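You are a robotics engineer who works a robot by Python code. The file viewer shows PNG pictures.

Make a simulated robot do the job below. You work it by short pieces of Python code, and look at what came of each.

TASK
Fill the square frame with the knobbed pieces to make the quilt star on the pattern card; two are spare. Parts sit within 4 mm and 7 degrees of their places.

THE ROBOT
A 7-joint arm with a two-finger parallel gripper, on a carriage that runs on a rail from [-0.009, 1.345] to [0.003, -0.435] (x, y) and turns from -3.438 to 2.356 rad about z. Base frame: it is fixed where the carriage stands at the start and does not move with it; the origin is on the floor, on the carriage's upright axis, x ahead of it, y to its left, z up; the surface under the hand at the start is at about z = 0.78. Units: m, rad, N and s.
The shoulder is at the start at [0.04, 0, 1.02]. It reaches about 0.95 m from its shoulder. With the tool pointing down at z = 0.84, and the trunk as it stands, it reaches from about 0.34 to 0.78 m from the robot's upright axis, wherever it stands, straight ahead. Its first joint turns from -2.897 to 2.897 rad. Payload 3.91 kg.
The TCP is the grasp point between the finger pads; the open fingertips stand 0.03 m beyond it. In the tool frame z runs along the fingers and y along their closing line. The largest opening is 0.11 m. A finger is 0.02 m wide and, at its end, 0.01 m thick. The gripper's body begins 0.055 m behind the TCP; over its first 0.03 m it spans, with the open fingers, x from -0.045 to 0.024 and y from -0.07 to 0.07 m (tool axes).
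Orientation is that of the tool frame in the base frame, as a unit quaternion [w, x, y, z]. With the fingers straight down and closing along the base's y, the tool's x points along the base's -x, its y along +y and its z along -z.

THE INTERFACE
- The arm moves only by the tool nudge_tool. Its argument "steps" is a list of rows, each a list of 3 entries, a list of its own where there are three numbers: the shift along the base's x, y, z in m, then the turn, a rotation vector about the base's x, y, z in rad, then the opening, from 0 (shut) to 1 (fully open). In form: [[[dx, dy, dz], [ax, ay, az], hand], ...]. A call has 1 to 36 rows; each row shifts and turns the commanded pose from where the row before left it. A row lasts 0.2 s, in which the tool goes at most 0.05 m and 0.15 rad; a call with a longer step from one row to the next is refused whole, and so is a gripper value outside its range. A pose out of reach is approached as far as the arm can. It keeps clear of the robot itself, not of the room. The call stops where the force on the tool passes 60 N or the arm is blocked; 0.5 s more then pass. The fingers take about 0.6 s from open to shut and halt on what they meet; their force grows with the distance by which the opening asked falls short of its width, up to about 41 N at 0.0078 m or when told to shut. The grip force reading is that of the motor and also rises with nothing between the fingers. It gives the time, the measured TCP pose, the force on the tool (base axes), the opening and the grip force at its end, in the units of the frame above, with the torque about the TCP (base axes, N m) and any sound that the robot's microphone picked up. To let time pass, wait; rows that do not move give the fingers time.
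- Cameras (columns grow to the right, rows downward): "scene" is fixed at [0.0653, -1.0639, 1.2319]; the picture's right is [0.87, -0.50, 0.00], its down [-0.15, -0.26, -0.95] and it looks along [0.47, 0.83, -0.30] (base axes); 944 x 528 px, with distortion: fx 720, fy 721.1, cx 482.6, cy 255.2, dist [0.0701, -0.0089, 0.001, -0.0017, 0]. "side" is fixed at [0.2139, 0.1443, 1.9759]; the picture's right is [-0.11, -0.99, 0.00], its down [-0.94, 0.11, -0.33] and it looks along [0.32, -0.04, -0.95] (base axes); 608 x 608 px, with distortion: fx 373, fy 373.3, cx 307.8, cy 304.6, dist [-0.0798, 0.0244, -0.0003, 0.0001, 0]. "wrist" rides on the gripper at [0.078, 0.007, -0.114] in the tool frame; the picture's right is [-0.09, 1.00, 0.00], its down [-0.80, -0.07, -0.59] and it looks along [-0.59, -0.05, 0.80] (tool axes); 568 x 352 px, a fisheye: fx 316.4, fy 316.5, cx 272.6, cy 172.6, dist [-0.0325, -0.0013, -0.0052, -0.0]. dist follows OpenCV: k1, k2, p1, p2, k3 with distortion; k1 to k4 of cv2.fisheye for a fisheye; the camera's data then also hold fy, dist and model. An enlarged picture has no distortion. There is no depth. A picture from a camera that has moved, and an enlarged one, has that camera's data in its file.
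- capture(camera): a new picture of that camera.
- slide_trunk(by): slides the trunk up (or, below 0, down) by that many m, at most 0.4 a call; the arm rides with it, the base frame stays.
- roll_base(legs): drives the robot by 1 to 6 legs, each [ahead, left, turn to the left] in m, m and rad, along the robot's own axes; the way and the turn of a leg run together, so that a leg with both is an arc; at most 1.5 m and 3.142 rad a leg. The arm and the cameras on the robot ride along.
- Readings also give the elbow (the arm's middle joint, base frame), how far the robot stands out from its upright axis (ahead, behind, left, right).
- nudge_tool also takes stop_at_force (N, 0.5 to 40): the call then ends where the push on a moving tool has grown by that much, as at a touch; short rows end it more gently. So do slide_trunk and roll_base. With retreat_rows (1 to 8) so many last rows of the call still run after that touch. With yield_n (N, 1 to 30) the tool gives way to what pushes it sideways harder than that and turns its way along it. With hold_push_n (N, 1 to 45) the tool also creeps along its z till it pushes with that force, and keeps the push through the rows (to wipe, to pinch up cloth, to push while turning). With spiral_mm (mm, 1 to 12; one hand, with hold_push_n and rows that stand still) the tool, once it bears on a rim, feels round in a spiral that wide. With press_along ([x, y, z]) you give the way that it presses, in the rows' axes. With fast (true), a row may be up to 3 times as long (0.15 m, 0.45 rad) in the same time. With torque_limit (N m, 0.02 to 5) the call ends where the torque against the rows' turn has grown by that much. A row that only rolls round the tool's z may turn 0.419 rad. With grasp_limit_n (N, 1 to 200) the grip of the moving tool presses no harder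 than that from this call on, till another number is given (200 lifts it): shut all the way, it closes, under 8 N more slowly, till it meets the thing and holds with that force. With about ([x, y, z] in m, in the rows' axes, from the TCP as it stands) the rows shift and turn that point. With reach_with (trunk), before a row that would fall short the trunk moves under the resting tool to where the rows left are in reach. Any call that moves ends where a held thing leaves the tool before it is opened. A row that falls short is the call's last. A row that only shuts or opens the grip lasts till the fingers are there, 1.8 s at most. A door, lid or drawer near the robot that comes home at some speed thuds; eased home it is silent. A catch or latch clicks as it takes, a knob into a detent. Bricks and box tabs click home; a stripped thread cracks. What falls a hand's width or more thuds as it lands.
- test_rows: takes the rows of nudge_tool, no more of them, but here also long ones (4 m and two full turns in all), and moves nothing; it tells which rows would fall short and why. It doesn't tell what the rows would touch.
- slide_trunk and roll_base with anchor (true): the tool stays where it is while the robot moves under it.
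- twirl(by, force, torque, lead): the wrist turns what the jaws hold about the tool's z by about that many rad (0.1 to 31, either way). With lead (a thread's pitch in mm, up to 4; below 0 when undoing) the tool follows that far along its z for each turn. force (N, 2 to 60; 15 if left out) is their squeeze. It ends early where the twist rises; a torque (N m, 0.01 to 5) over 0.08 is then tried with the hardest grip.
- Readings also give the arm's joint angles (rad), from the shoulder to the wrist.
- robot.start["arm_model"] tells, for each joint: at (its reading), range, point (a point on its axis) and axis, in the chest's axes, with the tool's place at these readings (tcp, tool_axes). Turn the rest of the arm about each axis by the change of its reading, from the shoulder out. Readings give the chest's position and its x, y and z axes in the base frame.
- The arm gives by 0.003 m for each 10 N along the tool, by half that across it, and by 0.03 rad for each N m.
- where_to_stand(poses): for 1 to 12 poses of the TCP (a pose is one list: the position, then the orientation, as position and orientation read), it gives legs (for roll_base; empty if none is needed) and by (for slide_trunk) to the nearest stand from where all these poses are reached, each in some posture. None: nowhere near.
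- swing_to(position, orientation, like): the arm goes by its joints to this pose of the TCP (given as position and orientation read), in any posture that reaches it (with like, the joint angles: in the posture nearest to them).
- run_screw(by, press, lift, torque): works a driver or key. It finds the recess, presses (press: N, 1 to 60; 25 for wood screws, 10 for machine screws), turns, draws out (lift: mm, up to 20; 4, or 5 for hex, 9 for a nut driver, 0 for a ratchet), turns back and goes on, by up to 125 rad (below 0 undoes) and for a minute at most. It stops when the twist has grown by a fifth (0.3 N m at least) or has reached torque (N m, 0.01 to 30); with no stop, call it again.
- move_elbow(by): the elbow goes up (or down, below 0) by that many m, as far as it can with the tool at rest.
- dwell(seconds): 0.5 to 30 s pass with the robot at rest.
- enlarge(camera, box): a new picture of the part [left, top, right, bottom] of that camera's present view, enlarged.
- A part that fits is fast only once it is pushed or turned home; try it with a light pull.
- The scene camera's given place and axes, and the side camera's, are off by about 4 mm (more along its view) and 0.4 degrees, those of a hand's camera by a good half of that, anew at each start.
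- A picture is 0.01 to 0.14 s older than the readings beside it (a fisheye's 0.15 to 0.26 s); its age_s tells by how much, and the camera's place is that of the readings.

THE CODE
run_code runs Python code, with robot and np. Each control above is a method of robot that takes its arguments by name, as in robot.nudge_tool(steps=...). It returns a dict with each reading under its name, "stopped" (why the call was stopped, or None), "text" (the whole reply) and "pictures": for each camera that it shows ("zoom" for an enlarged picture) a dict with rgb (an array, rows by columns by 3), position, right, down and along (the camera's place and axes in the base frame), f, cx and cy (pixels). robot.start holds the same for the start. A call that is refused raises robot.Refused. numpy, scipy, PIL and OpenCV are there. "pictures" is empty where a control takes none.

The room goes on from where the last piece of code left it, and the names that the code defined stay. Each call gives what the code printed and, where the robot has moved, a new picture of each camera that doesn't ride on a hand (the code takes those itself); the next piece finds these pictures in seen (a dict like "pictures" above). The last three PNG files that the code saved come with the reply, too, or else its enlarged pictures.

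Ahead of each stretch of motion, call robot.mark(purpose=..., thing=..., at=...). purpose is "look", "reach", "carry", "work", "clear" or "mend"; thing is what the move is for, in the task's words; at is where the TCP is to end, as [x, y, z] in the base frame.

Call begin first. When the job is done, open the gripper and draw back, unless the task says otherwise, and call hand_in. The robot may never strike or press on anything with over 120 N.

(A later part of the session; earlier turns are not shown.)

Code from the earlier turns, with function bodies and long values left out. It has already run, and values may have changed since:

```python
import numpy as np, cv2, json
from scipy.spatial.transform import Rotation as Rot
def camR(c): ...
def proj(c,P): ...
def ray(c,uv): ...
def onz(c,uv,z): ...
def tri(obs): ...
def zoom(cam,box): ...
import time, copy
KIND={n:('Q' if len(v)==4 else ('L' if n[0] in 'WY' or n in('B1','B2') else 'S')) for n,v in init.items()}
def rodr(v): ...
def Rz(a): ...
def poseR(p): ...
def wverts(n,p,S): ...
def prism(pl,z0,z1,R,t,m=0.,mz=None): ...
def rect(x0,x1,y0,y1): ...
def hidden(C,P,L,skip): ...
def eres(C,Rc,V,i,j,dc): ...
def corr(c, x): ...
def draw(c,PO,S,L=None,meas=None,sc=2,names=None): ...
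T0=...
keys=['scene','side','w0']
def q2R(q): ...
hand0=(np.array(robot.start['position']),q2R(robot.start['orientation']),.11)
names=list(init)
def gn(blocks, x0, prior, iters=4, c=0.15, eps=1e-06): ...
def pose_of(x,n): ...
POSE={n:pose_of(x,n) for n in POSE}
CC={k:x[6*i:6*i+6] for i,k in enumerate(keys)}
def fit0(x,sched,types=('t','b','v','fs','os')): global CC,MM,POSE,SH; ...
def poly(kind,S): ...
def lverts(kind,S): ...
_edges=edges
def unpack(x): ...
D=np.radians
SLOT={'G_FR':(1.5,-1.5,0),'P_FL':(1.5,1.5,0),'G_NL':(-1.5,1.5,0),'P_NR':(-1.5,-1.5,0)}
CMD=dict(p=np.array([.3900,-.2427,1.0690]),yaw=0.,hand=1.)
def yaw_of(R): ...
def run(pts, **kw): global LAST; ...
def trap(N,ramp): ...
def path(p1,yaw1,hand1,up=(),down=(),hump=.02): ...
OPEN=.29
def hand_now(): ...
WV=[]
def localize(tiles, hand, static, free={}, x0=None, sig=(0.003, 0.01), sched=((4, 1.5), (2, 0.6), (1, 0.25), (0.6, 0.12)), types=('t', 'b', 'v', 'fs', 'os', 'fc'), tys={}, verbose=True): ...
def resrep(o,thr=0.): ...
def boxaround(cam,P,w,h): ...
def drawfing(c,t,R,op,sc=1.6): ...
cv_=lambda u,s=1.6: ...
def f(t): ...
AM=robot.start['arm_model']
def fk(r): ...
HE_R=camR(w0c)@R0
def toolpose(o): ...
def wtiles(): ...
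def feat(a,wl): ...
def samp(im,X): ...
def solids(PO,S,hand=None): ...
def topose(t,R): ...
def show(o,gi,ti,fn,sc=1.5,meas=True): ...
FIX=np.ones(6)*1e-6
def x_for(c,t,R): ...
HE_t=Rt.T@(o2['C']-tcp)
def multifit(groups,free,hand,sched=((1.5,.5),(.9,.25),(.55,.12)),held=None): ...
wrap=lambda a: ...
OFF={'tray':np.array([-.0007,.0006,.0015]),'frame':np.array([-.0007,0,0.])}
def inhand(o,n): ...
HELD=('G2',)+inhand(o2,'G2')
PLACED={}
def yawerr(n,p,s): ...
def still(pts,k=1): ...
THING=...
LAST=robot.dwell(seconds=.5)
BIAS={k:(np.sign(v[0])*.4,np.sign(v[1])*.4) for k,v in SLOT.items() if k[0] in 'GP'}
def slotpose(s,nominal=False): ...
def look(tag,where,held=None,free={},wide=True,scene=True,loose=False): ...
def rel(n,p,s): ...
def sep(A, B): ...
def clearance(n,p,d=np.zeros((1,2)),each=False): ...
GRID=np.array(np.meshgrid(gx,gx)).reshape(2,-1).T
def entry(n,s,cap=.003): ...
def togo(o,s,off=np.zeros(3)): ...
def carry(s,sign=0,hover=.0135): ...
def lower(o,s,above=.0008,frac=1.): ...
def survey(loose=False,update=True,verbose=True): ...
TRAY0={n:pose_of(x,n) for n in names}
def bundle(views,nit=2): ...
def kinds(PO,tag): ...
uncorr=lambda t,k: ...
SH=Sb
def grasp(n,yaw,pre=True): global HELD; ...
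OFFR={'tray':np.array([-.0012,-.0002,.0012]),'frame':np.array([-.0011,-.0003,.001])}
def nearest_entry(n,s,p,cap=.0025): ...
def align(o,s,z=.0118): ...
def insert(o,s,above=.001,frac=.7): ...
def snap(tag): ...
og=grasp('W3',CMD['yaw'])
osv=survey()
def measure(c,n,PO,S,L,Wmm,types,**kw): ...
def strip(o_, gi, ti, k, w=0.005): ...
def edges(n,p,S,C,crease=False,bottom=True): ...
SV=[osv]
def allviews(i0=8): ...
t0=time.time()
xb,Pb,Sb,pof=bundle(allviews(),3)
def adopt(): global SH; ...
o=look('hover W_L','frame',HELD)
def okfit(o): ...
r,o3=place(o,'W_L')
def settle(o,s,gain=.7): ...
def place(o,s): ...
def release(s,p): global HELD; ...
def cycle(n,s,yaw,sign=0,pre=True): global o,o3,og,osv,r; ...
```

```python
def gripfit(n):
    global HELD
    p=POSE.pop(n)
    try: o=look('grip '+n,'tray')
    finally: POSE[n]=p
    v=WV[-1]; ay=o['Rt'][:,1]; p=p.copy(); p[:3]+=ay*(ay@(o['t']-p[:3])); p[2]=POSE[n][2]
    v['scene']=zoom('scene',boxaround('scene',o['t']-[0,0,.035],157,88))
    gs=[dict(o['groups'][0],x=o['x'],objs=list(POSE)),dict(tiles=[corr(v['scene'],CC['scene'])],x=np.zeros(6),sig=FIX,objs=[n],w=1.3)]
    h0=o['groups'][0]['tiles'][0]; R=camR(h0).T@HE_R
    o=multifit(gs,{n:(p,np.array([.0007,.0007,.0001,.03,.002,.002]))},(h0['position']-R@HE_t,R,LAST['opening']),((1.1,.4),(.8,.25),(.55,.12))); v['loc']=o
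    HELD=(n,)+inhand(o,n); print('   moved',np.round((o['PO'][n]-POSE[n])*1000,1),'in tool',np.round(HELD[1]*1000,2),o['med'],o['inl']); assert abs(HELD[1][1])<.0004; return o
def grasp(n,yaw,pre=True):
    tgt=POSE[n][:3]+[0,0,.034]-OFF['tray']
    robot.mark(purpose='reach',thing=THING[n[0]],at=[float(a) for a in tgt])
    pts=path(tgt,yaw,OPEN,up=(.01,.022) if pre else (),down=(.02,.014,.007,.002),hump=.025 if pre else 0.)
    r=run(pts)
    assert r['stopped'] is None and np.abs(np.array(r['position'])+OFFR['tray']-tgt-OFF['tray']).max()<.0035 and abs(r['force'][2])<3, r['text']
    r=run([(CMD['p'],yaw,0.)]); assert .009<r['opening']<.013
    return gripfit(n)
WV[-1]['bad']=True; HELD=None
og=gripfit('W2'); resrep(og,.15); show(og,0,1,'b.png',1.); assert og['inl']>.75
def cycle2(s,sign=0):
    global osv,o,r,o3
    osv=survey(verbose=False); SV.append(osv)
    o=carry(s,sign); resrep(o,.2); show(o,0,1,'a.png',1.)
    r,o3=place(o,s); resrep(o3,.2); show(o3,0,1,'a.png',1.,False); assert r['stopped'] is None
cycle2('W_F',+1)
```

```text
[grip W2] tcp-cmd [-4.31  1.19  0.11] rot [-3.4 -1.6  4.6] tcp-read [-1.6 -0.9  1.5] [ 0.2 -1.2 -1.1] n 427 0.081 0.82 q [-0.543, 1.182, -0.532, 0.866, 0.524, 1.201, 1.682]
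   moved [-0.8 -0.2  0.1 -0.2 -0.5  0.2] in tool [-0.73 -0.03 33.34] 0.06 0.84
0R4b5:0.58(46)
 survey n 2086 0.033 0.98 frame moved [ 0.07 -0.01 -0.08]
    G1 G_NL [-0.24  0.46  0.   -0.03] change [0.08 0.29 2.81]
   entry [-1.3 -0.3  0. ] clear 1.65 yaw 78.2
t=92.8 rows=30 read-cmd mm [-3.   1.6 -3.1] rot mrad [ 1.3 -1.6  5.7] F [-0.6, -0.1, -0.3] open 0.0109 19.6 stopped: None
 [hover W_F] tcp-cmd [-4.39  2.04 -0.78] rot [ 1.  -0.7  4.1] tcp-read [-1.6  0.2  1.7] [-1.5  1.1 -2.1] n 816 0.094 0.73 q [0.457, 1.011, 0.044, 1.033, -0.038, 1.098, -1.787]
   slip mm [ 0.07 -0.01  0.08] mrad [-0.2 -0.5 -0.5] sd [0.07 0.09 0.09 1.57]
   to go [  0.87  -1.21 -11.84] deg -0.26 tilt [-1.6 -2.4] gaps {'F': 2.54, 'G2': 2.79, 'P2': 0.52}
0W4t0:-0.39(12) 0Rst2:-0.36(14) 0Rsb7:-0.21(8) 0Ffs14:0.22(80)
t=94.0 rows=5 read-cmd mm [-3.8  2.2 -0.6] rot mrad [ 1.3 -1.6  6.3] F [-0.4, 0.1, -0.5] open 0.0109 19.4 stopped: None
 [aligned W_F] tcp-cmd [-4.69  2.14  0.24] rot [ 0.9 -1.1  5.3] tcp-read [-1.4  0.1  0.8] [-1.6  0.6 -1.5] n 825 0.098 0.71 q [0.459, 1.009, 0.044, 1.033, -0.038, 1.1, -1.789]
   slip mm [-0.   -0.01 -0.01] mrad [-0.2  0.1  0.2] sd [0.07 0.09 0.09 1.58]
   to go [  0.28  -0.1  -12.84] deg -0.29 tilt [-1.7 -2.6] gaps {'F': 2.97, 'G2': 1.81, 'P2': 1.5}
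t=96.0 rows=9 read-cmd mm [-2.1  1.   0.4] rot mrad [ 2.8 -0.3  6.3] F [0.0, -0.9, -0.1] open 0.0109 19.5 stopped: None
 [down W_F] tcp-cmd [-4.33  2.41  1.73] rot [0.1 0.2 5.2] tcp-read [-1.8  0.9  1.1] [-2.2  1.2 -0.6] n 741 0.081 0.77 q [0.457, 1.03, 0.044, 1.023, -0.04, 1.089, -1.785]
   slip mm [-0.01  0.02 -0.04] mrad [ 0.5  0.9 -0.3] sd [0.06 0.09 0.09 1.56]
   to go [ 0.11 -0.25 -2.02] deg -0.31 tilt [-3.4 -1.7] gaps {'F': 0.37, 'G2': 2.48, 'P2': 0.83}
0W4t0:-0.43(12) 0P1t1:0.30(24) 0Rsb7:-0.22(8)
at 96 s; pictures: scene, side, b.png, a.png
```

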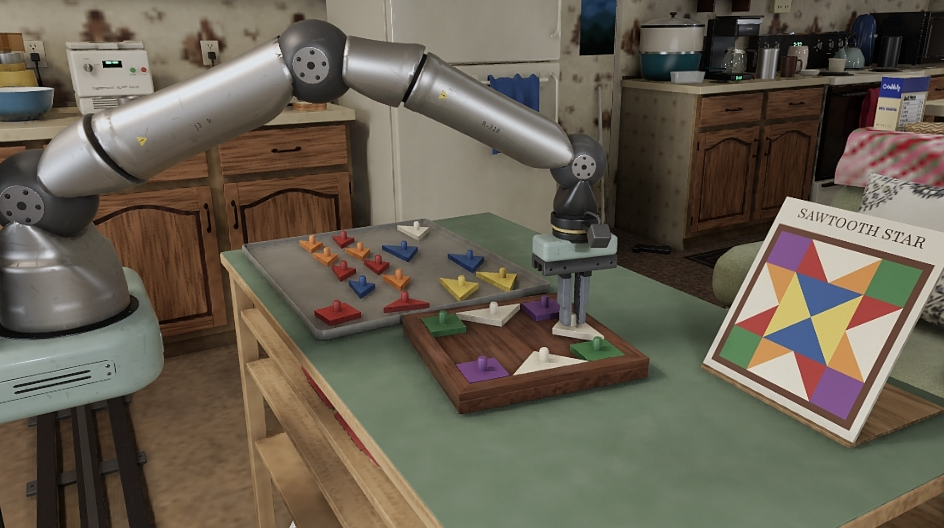

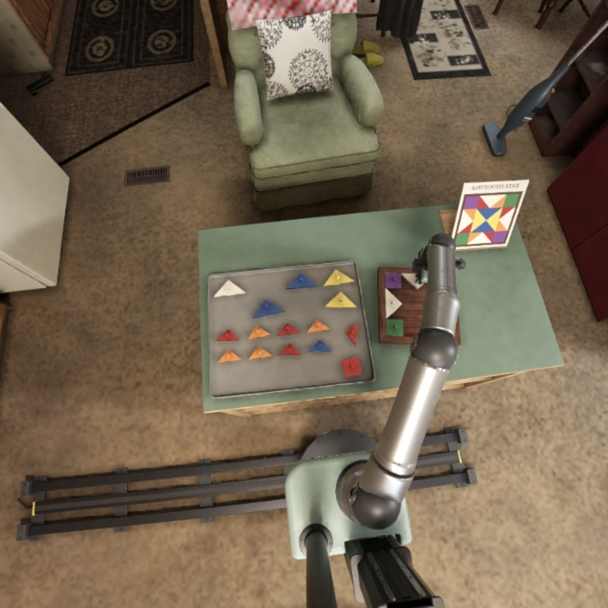

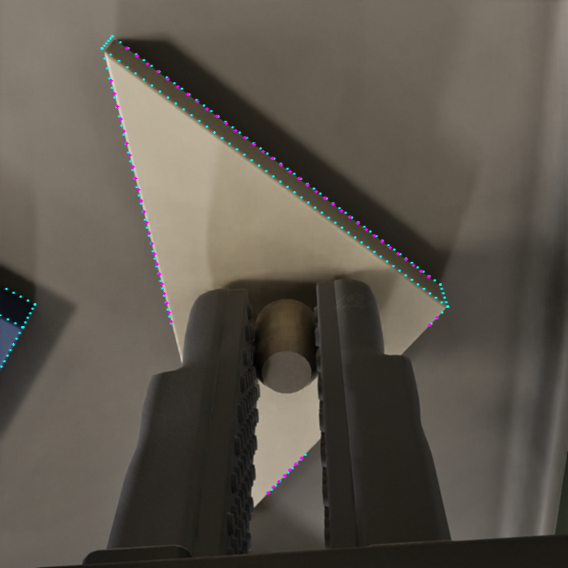

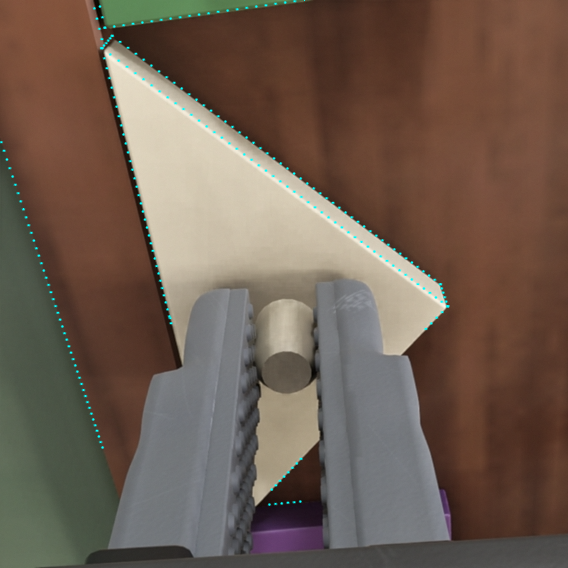

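```python
o6=release('W_F',settle(o3,'W_F'))
OFF['tray']=np.array([-.0042,.0016,.0006]); OFF['frame']=np.array([-.0042,.0016,.0006])
tgt=POSE['W1'][:3]+[0,0,.034]-OFF['tray']
robot.mark(purpose='reach',thing=THING['W'],at=[float(a) for a in tgt])
r=run(path(tgt+[0,-.07,.05],D(55),OPEN,up=(.01,.022),hump=.025)); assert r['stopped'] is None
pa=np.array(r['position'])
LAST=robot.roll_base(legs=[[0,.07,0]]); print(LAST['text'])
print(np.array(LAST['position'])-pa, np.degrees(yaw_of(q2R(LAST['orientation']))))
CMD['p']=CMD['p']+np.array(LAST['position'])-pa
def fk(r):
    q=np.array(r['joint angles'])-AM['at']; R=np.eye(3); t=np.zeros(3)
    for a,p,d in zip(AM['axis'],AM['point'],q):
        Rj=rodr(np.array(a)/np.linalg.norm(a)*d); t=t+R@(p-Rj@p); R=R@Rj
    A=np.array(r['chest axes']).T
    return A@(R@AM['tcp']+t)+r['chest position'],A@R@np.array(AM['tool_axes']).T
oh=look('over W1','tray'); resrep(oh); WV[-1]['bad']=True
show(oh,0,3,'a.png',2,False)
```

```text
t=96.7 rows=1 read-cmd mm [-1.9  3.8  0.4] rot mrad [ 2.8 -0.3  6.3] F [0.0, -0.2, -0.8] open 0.0109 19.3 stopped: None
t=97.2 rows=1 read-cmd mm [-1.9  3.8  0.3] rot mrad [ 2.8 -0.3  6.3] F [0.4, -0.3, -0.1] open 0.032 0.0 stopped: None
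 [let go W_F] tcp-cmd [-4.46  2.62  1.34] rot [0.4 0.5 5.2] tcp-read [-2.  -0.4  0.9] [-2.3  0.9 -0.6] n 703 0.102 0.74 q [0.457, 1.033, 0.044, 1.023, -0.04, 1.087, -1.785]
   PLACED W2 W_F off nominal XYZ mm, deg, tilt mrad [ 0.1   0.32  0.02  0.27 -1.65 -0.62]
t=100.8 rows=16 read-cmd mm [-3.7  2.2 -0.9] rot mrad [-2.7  0.9  0.5] F [-1.0, 0.4, -0.9] open 0.032 0.1 stopped: None
time: 102.0
position: [0.7054, 0.3529, 0.8811]
orientation: [0.001, -0.463, 0.887, -0.001]
force: [-0.1, -0.9, 0.7]
ft_torque: [0.03, 0.0, -0.04]
opening: 0.032
gripper_force: 0.1
joint angles: [-0.405, 1.162, -0.012, 0.653, 0.009, 1.326, -0.564]
elbow: [0.3734, 0.2111, 1.1366]
trunk travel left (down, up): [-0.465, 0.125]
robot x, y, heading: [-0.0001, 0.0738, -0.0]
stands out: [0.765, 0.209, 1.484, 0.718]
chest position: [-0.0005, 0.0707, 1.0199]
chest axes: [[1.0, 0.0, -0.0001], [0.0, 1.0, 0.0], [0.0001, 0.0, 1.0]]
[0.     0.0702 0.0015] 55.12769649735225
 [over W1] tcp-cmd [-6.27  2.43 -0.1 ] rot [-0.7 -1.4  0.6] tcp-read [-2.2  0.5  1. ] [ 0.6  0.3 -1.5] n 208 0.102 0.77 q [-0.405, 1.162, -0.012, 0.653, 0.009, 1.326, -0.564]
W1t0:0.01(40) W1b4:-0.02(92) W1t2:-0.17(64) R1t1:-0.00(9)
at 102 s; pictures: scene, side, a.png
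```

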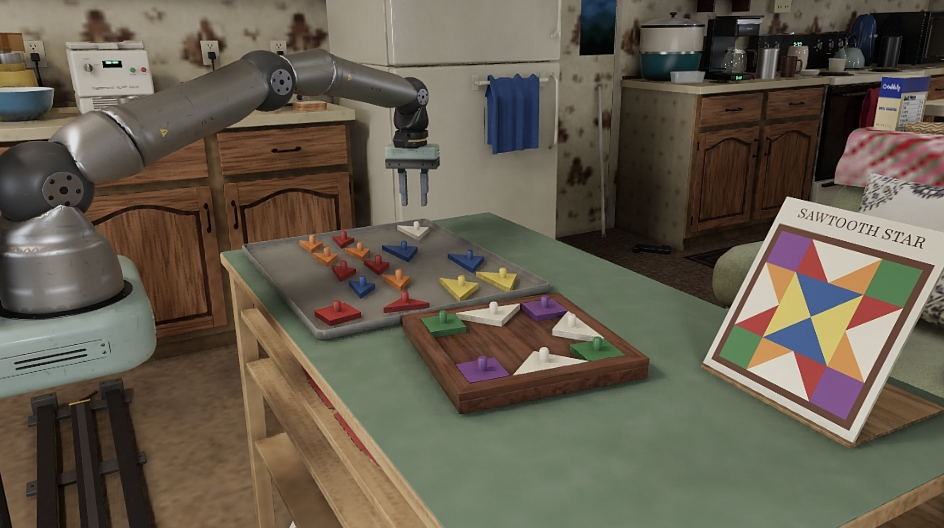

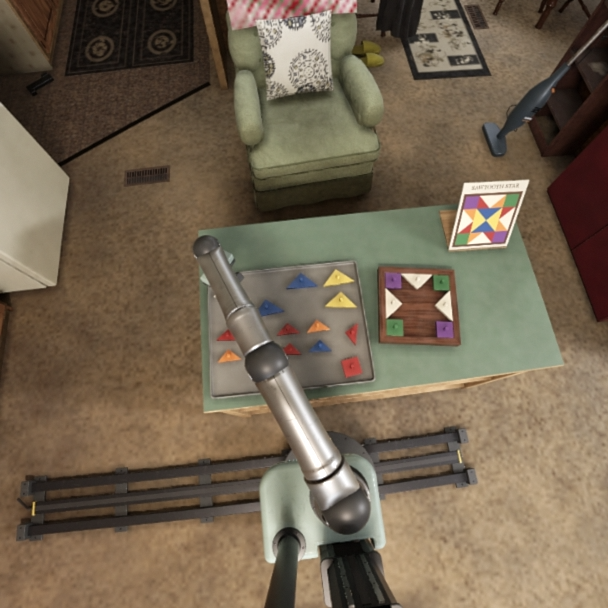

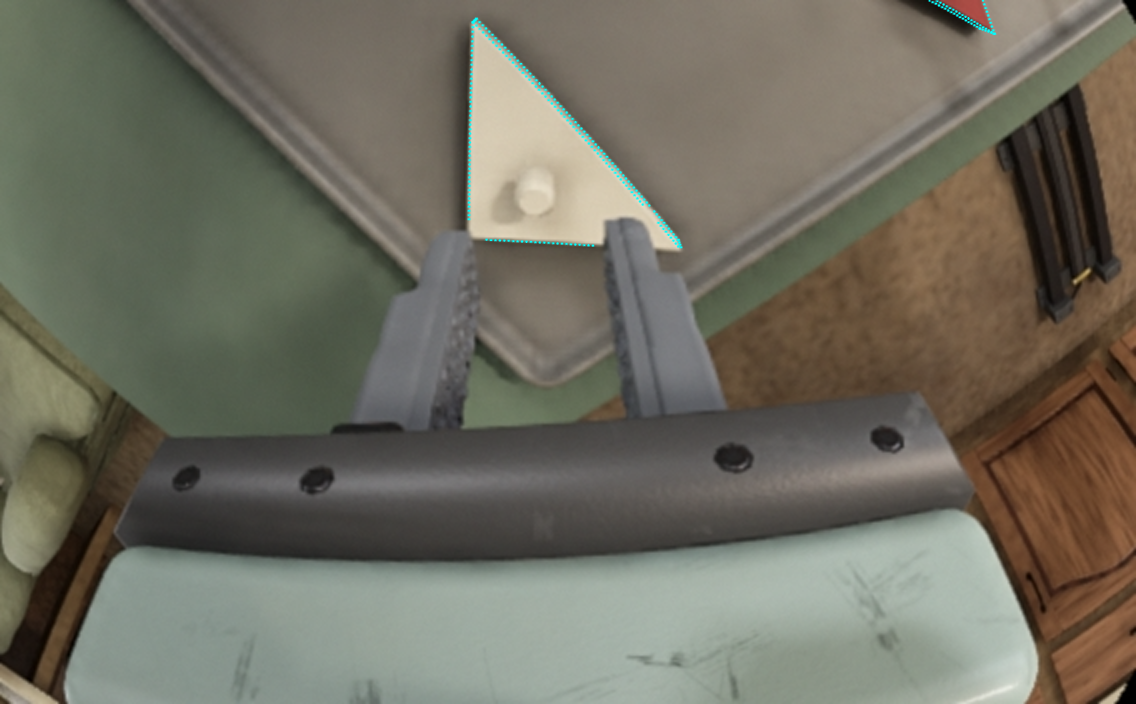

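```python
OFF['tray']=oh['t']-CMD['p']; OFF['frame']=OFF['tray'].copy(); OFFR['tray']=np.array([-.0017,-.0002,.0012]); OFFR['frame']=np.array([-.0016,-.0001,.0011])
tgt=POSE['W1'][:3]+[0,0,.034]-OFF['tray']; p0=CMD['p'].copy(); d=tgt-p0; y=CMD['yaw']
r=run([(p0+d*k,y,OPEN) for k in ([.5,.5,.2],[1,1,.55],[1,1,.82],[1,1,.96],[1,1,1])]); assert r['stopped'] is None and abs(r['force'][2])<3
r=run([(CMD['p'],y,0.)]); assert .009<r['opening']<.013
def gripfit_alone(n):
    global HELD
    v=snap('grip '+n); v['bad']=True; tf,Rf=fk(LAST); t=(np.array(LAST['position'])+tf)/2+OFFR['tray']; R=Rot.from_matrix([Rf,Rf,v['hand'][1]]).mean().as_matrix()
    v['scene']=zoom('scene',boxaround('scene',t-[0,0,.035],157,88)); ay=R[:,1]; p=POSE[n].copy(); p[:3]+=ay*(ay@(t-p[:3]))
    gs=[dict(tiles=[corr(c,x_for(c,t,R)) for c in v['tiles']],x=np.zeros(6),sig=[.0007]*3+[.0012]*3,objs=list(POSE),wrist=True),dict(tiles=[corr(v['scene'],CC['scene'])],x=np.zeros(6),sig=FIX,objs=[n],w=1.3)]
    o=multifit(gs,{n:(p,np.array([.0005,.0005,.0001,.03,.001,.001]))},(t,R,LAST['opening']),((1.2,.4),(.8,.25),(.55,.12))); v['loc']=o
    HELD=(n,)+inhand(o,n); print('   moved',np.round((o['PO'][n]-POSE[n])*1000,1),'in tool',np.round(HELD[1]*1000,2),o['med'],o['inl'],'tcp-cmd',(toolpose(o)[0]-CMD['p'])*1000,o['sd'][:3]*1000); return o
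og=gripfit_alone('W1'); resrep(og); show(og,0,1,'b.png',1.)
assert abs(HELD[1][1])<.0004 and og['inl']>.75
osv=survey(verbose=False); SV.append(osv)
o=carry('W_N'); resrep(o,.1); show(o,0,1,'a.png',1.)
```

```text
t=103.2 rows=5 read-cmd mm [-2.9  1.7 -1.9] rot mrad [-0.9 -2.7  2.2] F [-0.5, 0.0, 0.8] open 0.032 0.1 stopped: None
t=104.7 rows=1 read-cmd mm [-4.3  1.4 -1.6] rot mrad [-0.9 -2.7  2.2] F [-0.1, -0.6, 0.1] open 0.0111 19.2 stopped: None
   moved [ 0.3 -0.2  0.  -0.4 -0.1  0. ] in tool [-0.29 -0.04 33.8 ] 0.022 0.91 tcp-cmd [-6.2166  2.0217 -0.2853] [0.2173 0.2137 0.1771]
0W1t0:-0.14(19) 0W1b4:0.00(102) 0W1t2:-0.07(50) 0R1b3:0.01(21) 0R1t1:0.07(9) 1W1t0:0.02(14) 1W1b4:-0.00(51) 1W1b5:0.01(35)
 survey n 2198 0.035 0.99 frame moved [ 0.09 -0.01 -0.13]
   entry [0.9 0.4 0. ] clear 1.36 yaw 44.6
t=109.6 rows=24 read-cmd mm [-5.9  3.3 -1.1] rot mrad [-2.6  1.1  1.5] F [0.8, 0.7, -0.6] open 0.0111 19.2 stopped: None
 [hover W_N] tcp-cmd [-7.59  2.82 -0.44] rot [-1.6  0.5  1.7] tcp-read [-1.4  0.2  1.4] [ 0.8 -0.1 -0.4] n 1189 0.082 0.81 q [0.574, 0.696, -0.089, 1.656, 0.077, 0.792, -1.477]
   slip mm [ 0.14  0.06 -0.31] mrad [-1.9 -0.7 -0.7] sd [0.05 0.09 0.08 1.09]
   to go [  1.48  -0.29 -13.47] deg -0.14 tilt [1.2 2.6] gaps {'F': -0.3, 'P1': 1.36, 'G1': 1.64}
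0W1t0:-0.12(20) 0W1t2:-0.12(50) 0G2t1:0.13(40) 0G2t3:-0.13(48)
at 110 s; pictures: scene, side, b.png, a.png
```

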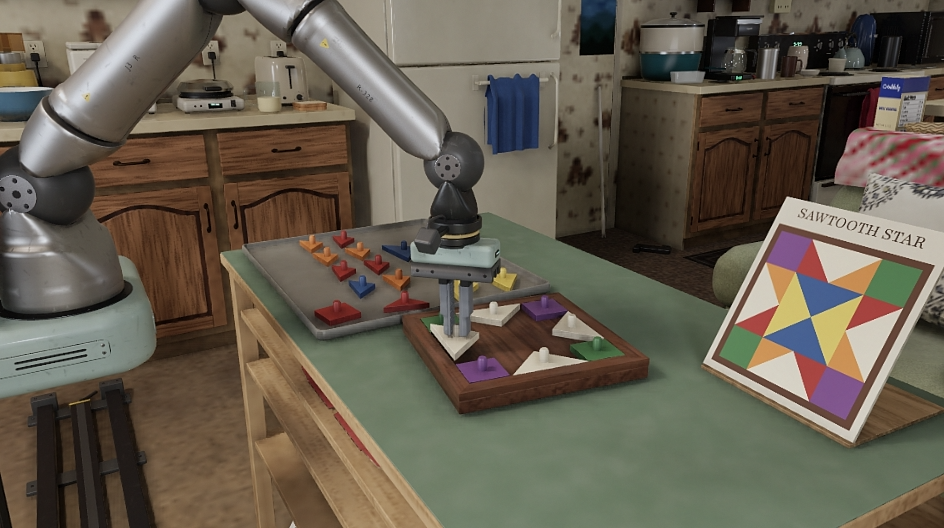

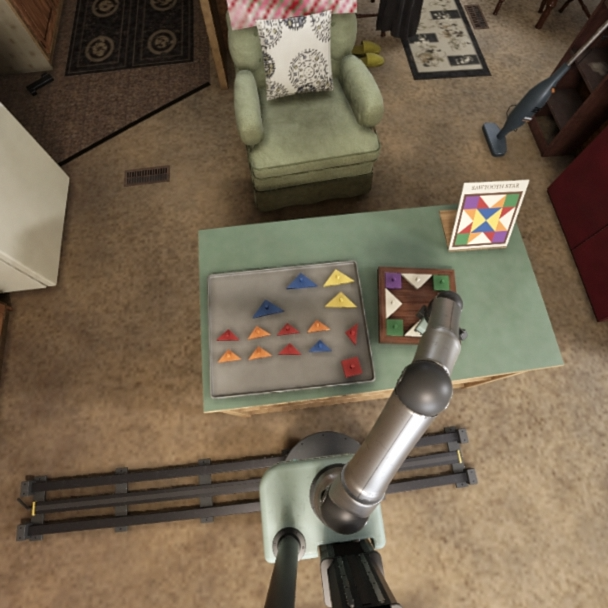

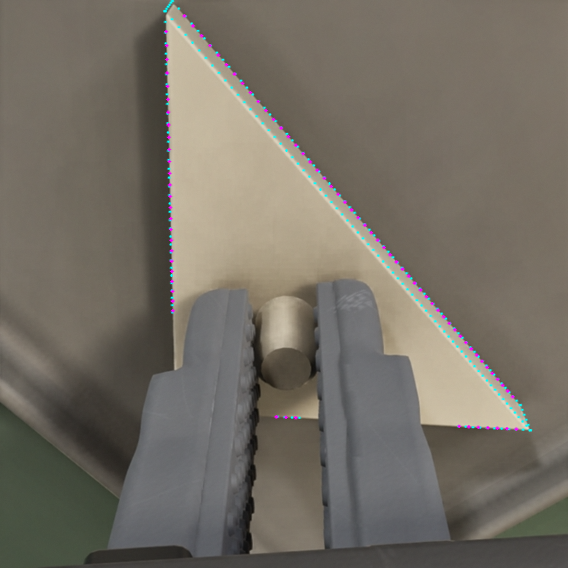

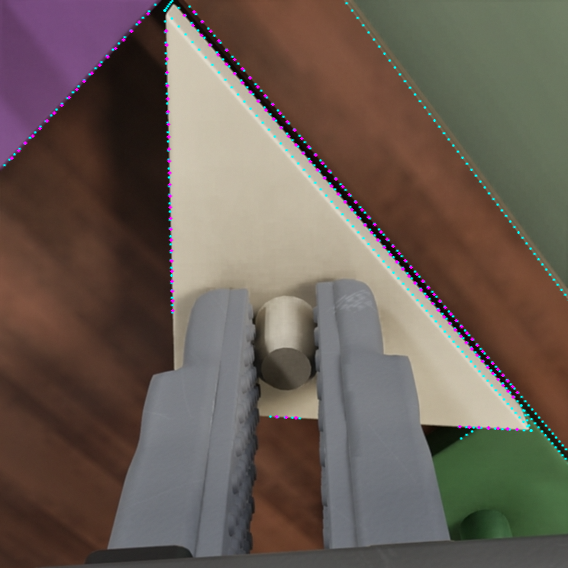

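```python
def clear_all(n,p,d):
    k=len(poly(KIND[n],SH)); A=wverts(n,p,SH)[k:2*k,:2][None]+d[:,None,:]; F=POSE['F']
    return np.array([SH['fi']-abs((A-F[:2])@Rz(F[3])[:2,:2]).max((1,2))]+[sep(A,wverts(m,POSE[m],SH)[:len(poly(KIND[m],SH)),:2]) for m in PLACED if m!=n])
def nearest_entry(n,s,p,cap=.0025):
    q=slotpose(s); ca=np.minimum(clear_all(n,q,GRID),cap); c=ca.min(0); k=np.argmax(c+.1*ca.sum(0)-.05*np.linalg.norm(GRID-(p[:2]-q[:2]),axis=1)); return np.r_[GRID[k],0],c[k]
def entry(n,s,cap=.003): return nearest_entry(n,s,slotpose(s),cap)
r,o3=place(o,'W_N'); resrep(o3,.2); show(o3,0,1,'a.png',1.,False)
PLACED['W1']='W_N'; _p=POSE['W1']; POSE['W1']=o3['PO']['W1']
for s in SLOT:
    if s[0] in 'RO': print(s,entry('R1',s),clearance('R1',slotpose(s),each=True))
del PLACED['W1']; POSE['W1']=_p
```

```text
t=110.8 rows=5 read-cmd mm [-6.5  1.8 -1.3] rot mrad [-2.6  1.1  1.5] F [-0.4, 0.5, -0.4] open 0.0111 18.5 stopped: None
 [aligned W_N] tcp-cmd [-7.59  2.27 -0.24] rot [-2.1 -0.2  1.8] tcp-read [-1.3  0.5  1.4] [ 0.2  0.1 -1.7] n 1197 0.072 0.82 q [0.574, 0.703, -0.087, 1.646, 0.077, 0.794, -1.477]
   slip mm [ 0.06 -0.02 -0.01] mrad [-0.3 -0.5 -0.1] sd [0.05 0.1  0.08 1.14]
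   to go [  0.     0.63 -12.01] deg -0.15 tilt [1.2 1.8] gaps {'F': 2.51, 'P1': 0.69, 'G1': 2.03}
t=112.0 rows=5 read-cmd mm [-5.8  1.6 -2.1] rot mrad [-2.6  1.1  1.5] F [-0.7, -0.5, -0.9] open 0.0111 18.5 stopped: None
 [aligned W_N] tcp-cmd [-7.19  2.53 -0.2 ] rot [-2.   0.   1.8] tcp-read [-1.5  0.7  1.7] [ 0.3  0.3 -1.7] n 1184 0.081 0.81 q [0.572, 0.703, -0.087, 1.646, 0.077, 0.794, -1.475]
   slip mm [ 0.01 -0.   -0.06] mrad [-0.2 -0.1  0. ] sd [0.05 0.1  0.08 1.14]
   to go [ -0.39  -0.26 -11.9 ] deg -0.14 tilt [1.5 2. ] gaps {'F': 2.76, 'P1': 1.62, 'G1': 1.1}
t=114.0 rows=9 read-cmd mm [-5.1  3.  -0.5] rot mrad [-2.6  1.1  1.5] F [0.5, 0.8, -0.8] open 0.0111 18.3 stopped: None
 [down W_N] tcp-cmd [-6.4   2.65  0.3 ] rot [-1.6  0.1  1.8] tcp-read [-1.2  0.4  1.2] [0.8 0.3 0.4] n 823 0.089 0.8 q [0.576, 0.719, -0.086, 1.653, 0.079, 0.771, -1.477]
   slip mm [-0.15  0.02 -0.05] mrad [ 0.8  0.1 -0.9] sd [0.13 0.16 0.1  3.03]
   to go [-1.25 -0.32 -1.06] deg -0.2 tilt [1.3 1.7] gaps {'F': 1.51, 'P1': 1.26, 'G1': 1.45}
0G2t3:-0.26(41) 0Rst1:0.38(18)
R_F (array([-0.006 , -0.0013,  0.    ]), np.float64(0.0024378820153903996)) {'F': 0.55, 'P2': 0.19, 'W2': -0.03}
O_F (array([-0.0053,  0.0031,  0.    ]), np.float64(0.003)) {'F': 0.55, 'G2': 0.83, 'W2': 0.59}
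R_L (array([ 0.0014, -0.0059,  0.    ]), np.float64(0.003)) {'F': 0.55, 'G1': 0.7, 'W3': 0.74}
O_L (array([-0.0029, -0.0052,  0.    ]), np.float64(0.003)) {'F': 0.55, 'P2': 0.98, 'W3': 0.57}
R_N (array([0.006 , 0.0015, 0.    ]), np.float64(0.0023040237697399824)) {'F': 0.55, 'P1': -0.14, 'W1': 0.03}
O_N (array([ 0.006 , -0.0027,  0.    ]), np.float64(0.0026581866976894963)) {'F': 0.55, 'G1': 0.93, 'W1': -0.57}
R_R (array([-0.0018,  0.006 ,  0.    ]), np.float64(0.0025759520528497726)) {'F': 0.55, 'G2': -0.18, 'W4': 0.56}
O_R (array([0.0026, 0.004 , 0.    ]), np.float64(0.003)) {'F': 0.55, 'P1': 1.13, 'W4': 1.3}
at 114 s; pictures: scene, side, a.png
```

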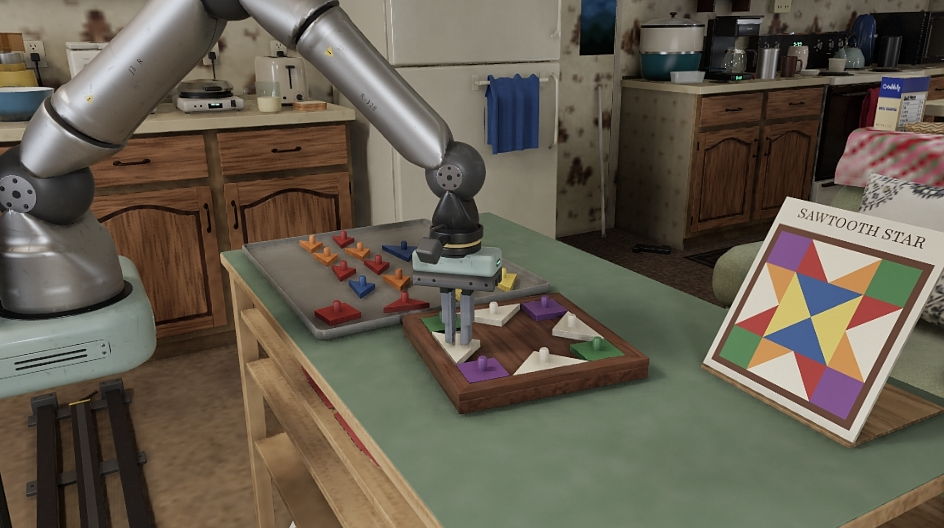

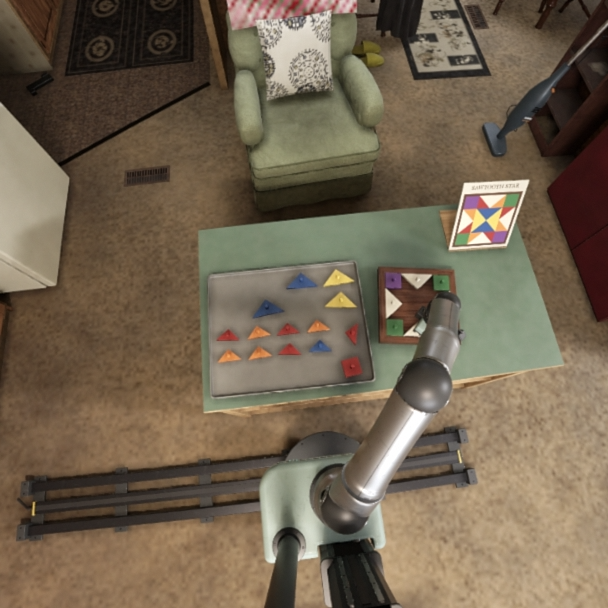

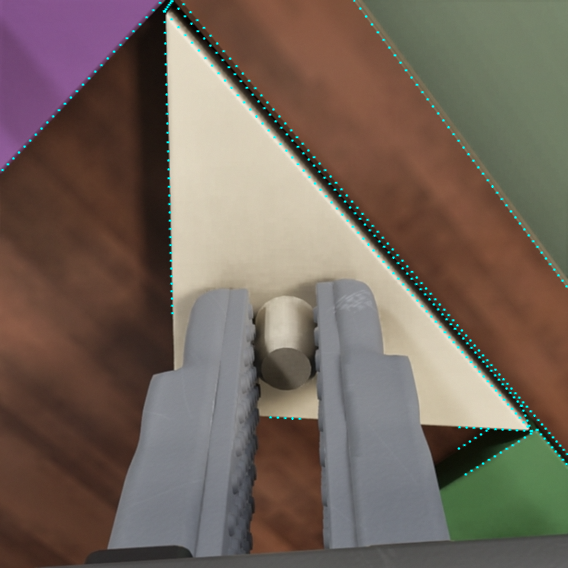

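```python
o6=release('W_N',settle(o3,'W_N',.85))
gx=np.arange(-80,81)*1e-4; GRID=np.array(np.meshgrid(gx,gx)).reshape(2,-1).T
def adapt():
    e=[toolpose(v['loc'])[0]-v['cmd']['p'] for v in WV[-4:] if 'loc' in v]; OFF['tray']=np.mean(e,0); OFF['frame']=np.mean(e,0)
def fitbias(n,s,g=.0002):
    c=np.minimum(clearance(n,slotpose(s),GRID),g); k=np.argmax(c-.05*np.linalg.norm(GRID,axis=1)); d=Rz(POSE['F'][3])[:2,:2].T@GRID[k]*1000
    BIAS[s]=tuple(np.array(BIAS[s])+d); print('   aim',s,np.round(BIAS[s],2),clearance(n,slotpose(s),each=True))
def lower(o,s,above=.0005,frac=1.):
    n=HELD[0]; p=o['PO'][n]; en,c=nearest_entry(n,s,p,.0027); d=slotpose(s)[:3]-p[:3]; e=yawerr(n,p,s); e=np.sign(e)*max(0,abs(e)-.003)
    p0=CMD['p'].copy(); y0=CMD['yaw']; lat=np.r_[d[:2],0]; h=-d[2]; end=en*min(1,.0002/max(np.linalg.norm(en),1e-9))
    rows=[((lat+en)*.65,max(.0124,h-.0008),.6),(lat+en,.0117,1),(lat+en,.0085,1),(lat+en*.95,.005,1),(lat+en*.55,.0025,1),(lat+en*.2,.0012,1),(lat+end,above,1)]
    r=run(still([(p0+a+[0,0,z-h],y0+e*k,0.) for a,z,k in rows],3),stop_at_force=3.5)
    o=look('down '+s,'frame',(n,)+inhand(o,n),loose=r['stopped'] is not None); togo(o,s); return r,o
def cycle(n,s,yaw,sign=0):
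    global og,osv,o,r,o3
    adapt(); og=grasp(n,yaw); resrep(og,.25); show(og,0,1,'a.png',1.); assert og['inl']>.7
    osv=survey(verbose=False); SV.append(osv); fitbias(n,s); adapt()
    o=carry(s,sign); resrep(o,.25); show(o,0,1,'a.png',1.)
    r,o3=place(o,s); resrep(o3,.25); show(o3,0,1,'a.png',1.,False); assert r['stopped'] is None
cycle('O2','O_F',D(60),-1)
```

```text
t=114.5 rows=1 read-cmd mm [-5.   1.8 -1. ] rot mrad [-2.6  1.1  1.5] F [0.3, -0.2, -0.4] open 0.0111 18.6 stopped: None
t=115.1 rows=1 read-cmd mm [-4.9  1.8 -1. ] rot mrad [-2.6  1.1  1.5] F [-0.4, 1.0, 0.0] open 0.0322 0.0 stopped: None
 [let go W_N] tcp-cmd [-6.7   2.52  0.12] rot [-1.1 -0.2  2. ] tcp-read [-1.8  0.6  1.3] [0.7 0.4 0.3] n 802 0.095 0.79 q [0.578, 0.719, -0.084, 1.656, 0.079, 0.768, -1.478]
   PLACED W1 W_N off nominal XYZ mm, deg, tilt mrad [-0.37 -0.02 -0.09  0.24 -0.77  1.28]
t=118.7 rows=16 read-cmd mm [-4.9  3.2  0. ] rot mrad [-3.5 -2.   1.8] F [-0.5, -0.1, 0.6] open 0.0322 0.1 stopped: None
t=120.1 rows=1 read-cmd mm [-5.   3.3  0.3] rot mrad [-3.5 -2.   1.8] F [-0.2, -0.3, -0.2] open 0.0113 18.8 stopped: None
 [grip O2] tcp-cmd [-6.31  3.01  0.8 ] rot [-4.6  0.  -0.2] tcp-read [-1.5  0.3  1.1] [ 0.   1.9 -0.2] n 634 0.063 0.95 q [0.01, 0.641, 0.01, 1.864, -0.019, 0.635, -1.033]
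   moved [ 0.6 -0.   0.  22.7  0.1 -0.1] in tool [ 0.32 -0.18 34.77] 0.057 0.92

 survey n 2193 0.033 0.99 frame moved [ 0.06 -0.01 -0.09]
   aim O_F [ 0.98 -0.42] {'F': 0.55, 'G2': 0.83, 'W2': 0.58}
   entry [-5.3  3.1  0. ] clear 3.0 yaw -87.6
t=125.6 rows=27 read-cmd mm [-6.   2.6 -0.1] rot mrad [4.2 1.5 4.1] F [-0.8, 0.3, -0.3] open 0.0111 18.9 stopped: None
 [hover O_F] tcp-cmd [-6.53  2.06  1.18] rot [3.  0.4 5. ] tcp-read [-1.1  0.1  1.5] [-0.4 -0.5  0.1] n 1198 0.085 0.78 q [0.401, 1.176, -0.52, 0.778, 0.501, 1.281, 0.75]
   slip mm [ 0.32 -0.07 -0.21] mrad [ 1.2 -0.4 -0.6] sd [0.13 0.16 0.08 3.48]
   to go [ -0.02   0.21 -14.64] deg -0.32 tilt [-1.9 -0.8] gaps {'G2': 2.78, 'W2': 3.33}

Traceback (most recent call last):
  File "code41", line 21, in <module>
    cycle('O2','O_F',D(60),-1)
    ~~~~~^^^^^^^^^^^^^^^^^^^^^
  File "code41", line 20, in cycle
    r,o3=place(o,s); resrep(o3,.25); show(o3,0,1,'a.png',1.,False); assert r['stopped'] is None
         ~~~~~^^^^^
  File "code36", line 8, in place
    n=HELD[0]; assert okfit(o),'fit'
                      ~~~~~^^^
AssertionError: fit
at 126 s; pictures: scene, side, a.png
```

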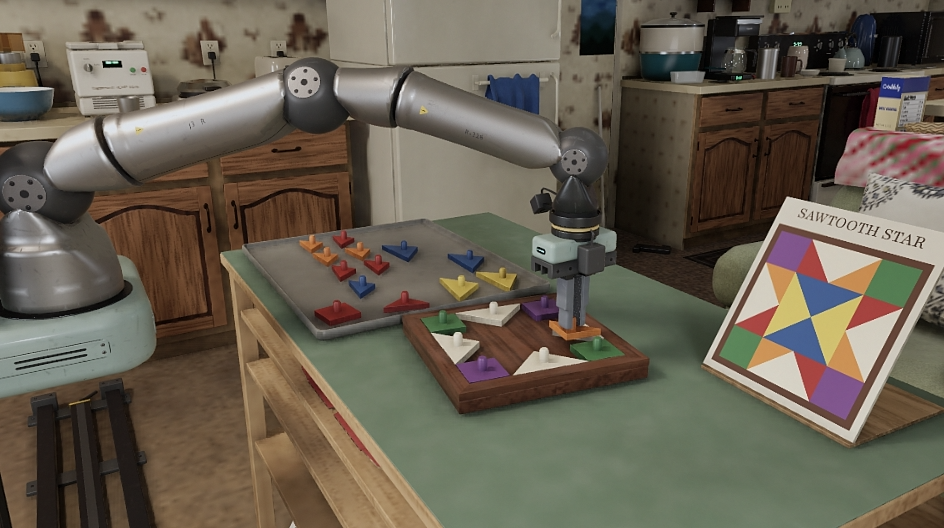

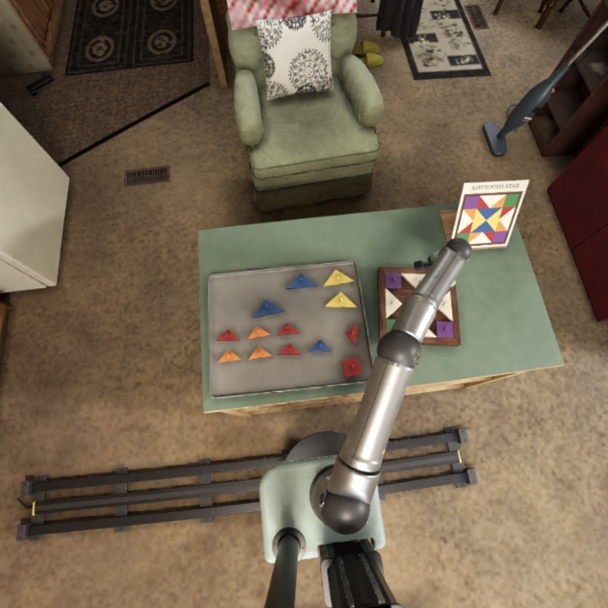

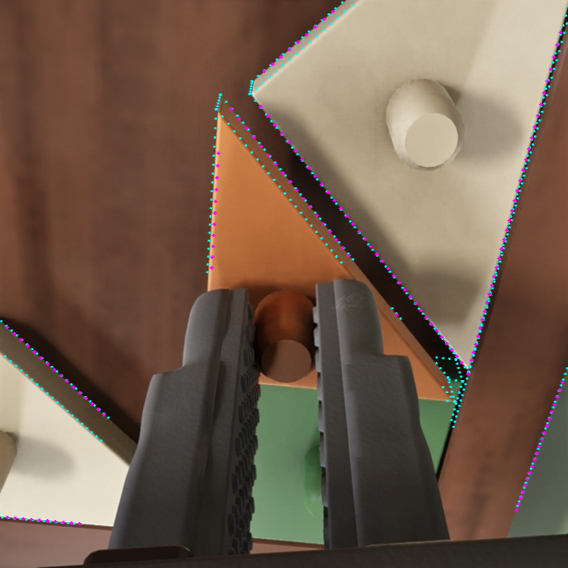

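```python
resrep(og); resrep(o)
for k,v_ in o['res'].items():
    if 'O2' in k[0]: print(k,np.round(v_,2))
show(og,0,1,'a.png',2.); show(og,1,0,'b.png',1.5); show(o,1,0,'c.png',1.5)
```

```text
0Y1t0:-0.05(68) 0Y1b4:-0.00(85) 0Y1t2:-0.04(5) 0Y2t0:-0.02(70) 0Y2b4:-0.00(93) 0Y2t2:-0.04(58) 0R4t1:-0.02(44) 0R4b5:0.04(46) 0Bst0:0.02(51) 0Bsb5:0.03(52) 0Bst1:-0.01(62) 0O2b4:0.00(38) 0O2t2:-0.09(26) 1O2t0:-0.01(4) 1O2b4:-0.01(32) 1O2b5:0.18(17)
0W1b3:-0.03(31) 0W1t1:-0.06(49) 0W1b5:-0.06(70) 0W4b3:-0.02(70) 0W4t1:-0.11(68) 0W4b5:-0.06(50) 0P1b4:-0.20(40) 0P1b5:-0.05(46) 0P1t2:-0.05(44) 0P1t3:-0.05(48) 0Fos6:0.02(80) 0Fos7:0.05(68) 0Fos4:-0.03(160) 0W2t0:-0.04(82) 0W2t1:-0.01(126) 0W2b5:0.00(45) 0O2b4:0.00(38) 0O2t2:-0.18(24) 1O2b3:0.13(17) 1O2t1:0.07(12) 1O2b5:0.16(23)
('0O2', 4, 'b') [ 0.06  0.05  0.04  0.03  0.03  0.03  0.01  0.01  0.01  0.    0.   -0.    0.    0.    0.    0.01 -0.01  0.    0.01 -0.    0.02 -0.03  0.04  0.01 -0.03  0.04
 -0.04  0.01 -0.04 -0.02 -0.05 -0.08 -0.02 -0.04  0.03 -0.11 -0.03  0.03]
('0O2', 2, 't') [ 0.74  0.75  0.74  0.73  0.71  0.73  0.74  0.71  0.75  0.71  0.72 -0.16 -0.2  -0.28 -0.28 -0.22 -0.19 -0.22 -0.4  -0.43 -0.33 -0.25 -0.28 -0.34]
('1O2', 3, 'b') [ 0.36  0.34  0.32  0.28  0.31  0.22  0.15  0.13  0.12  0.11  0.09  0.09  0.09  0.15  0.08 -0.06 -0.07]
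('1O2', 1, 't') [0.05 0.05 0.05 0.06 0.04 0.04 0.08 0.12 0.1  0.09 0.08 0.09]
('1O2', 5, 'b') [-0.02 -0.03 -0.01  0.02  0.02  0.03  0.07  0.09  0.12  0.14  0.16  0.16  0.16  0.18  0.22  0.26  0.25  0.24  0.25  0.27  0.3   0.33  0.33]
at 126 s; pictures: a.png, b.png, c.png
```

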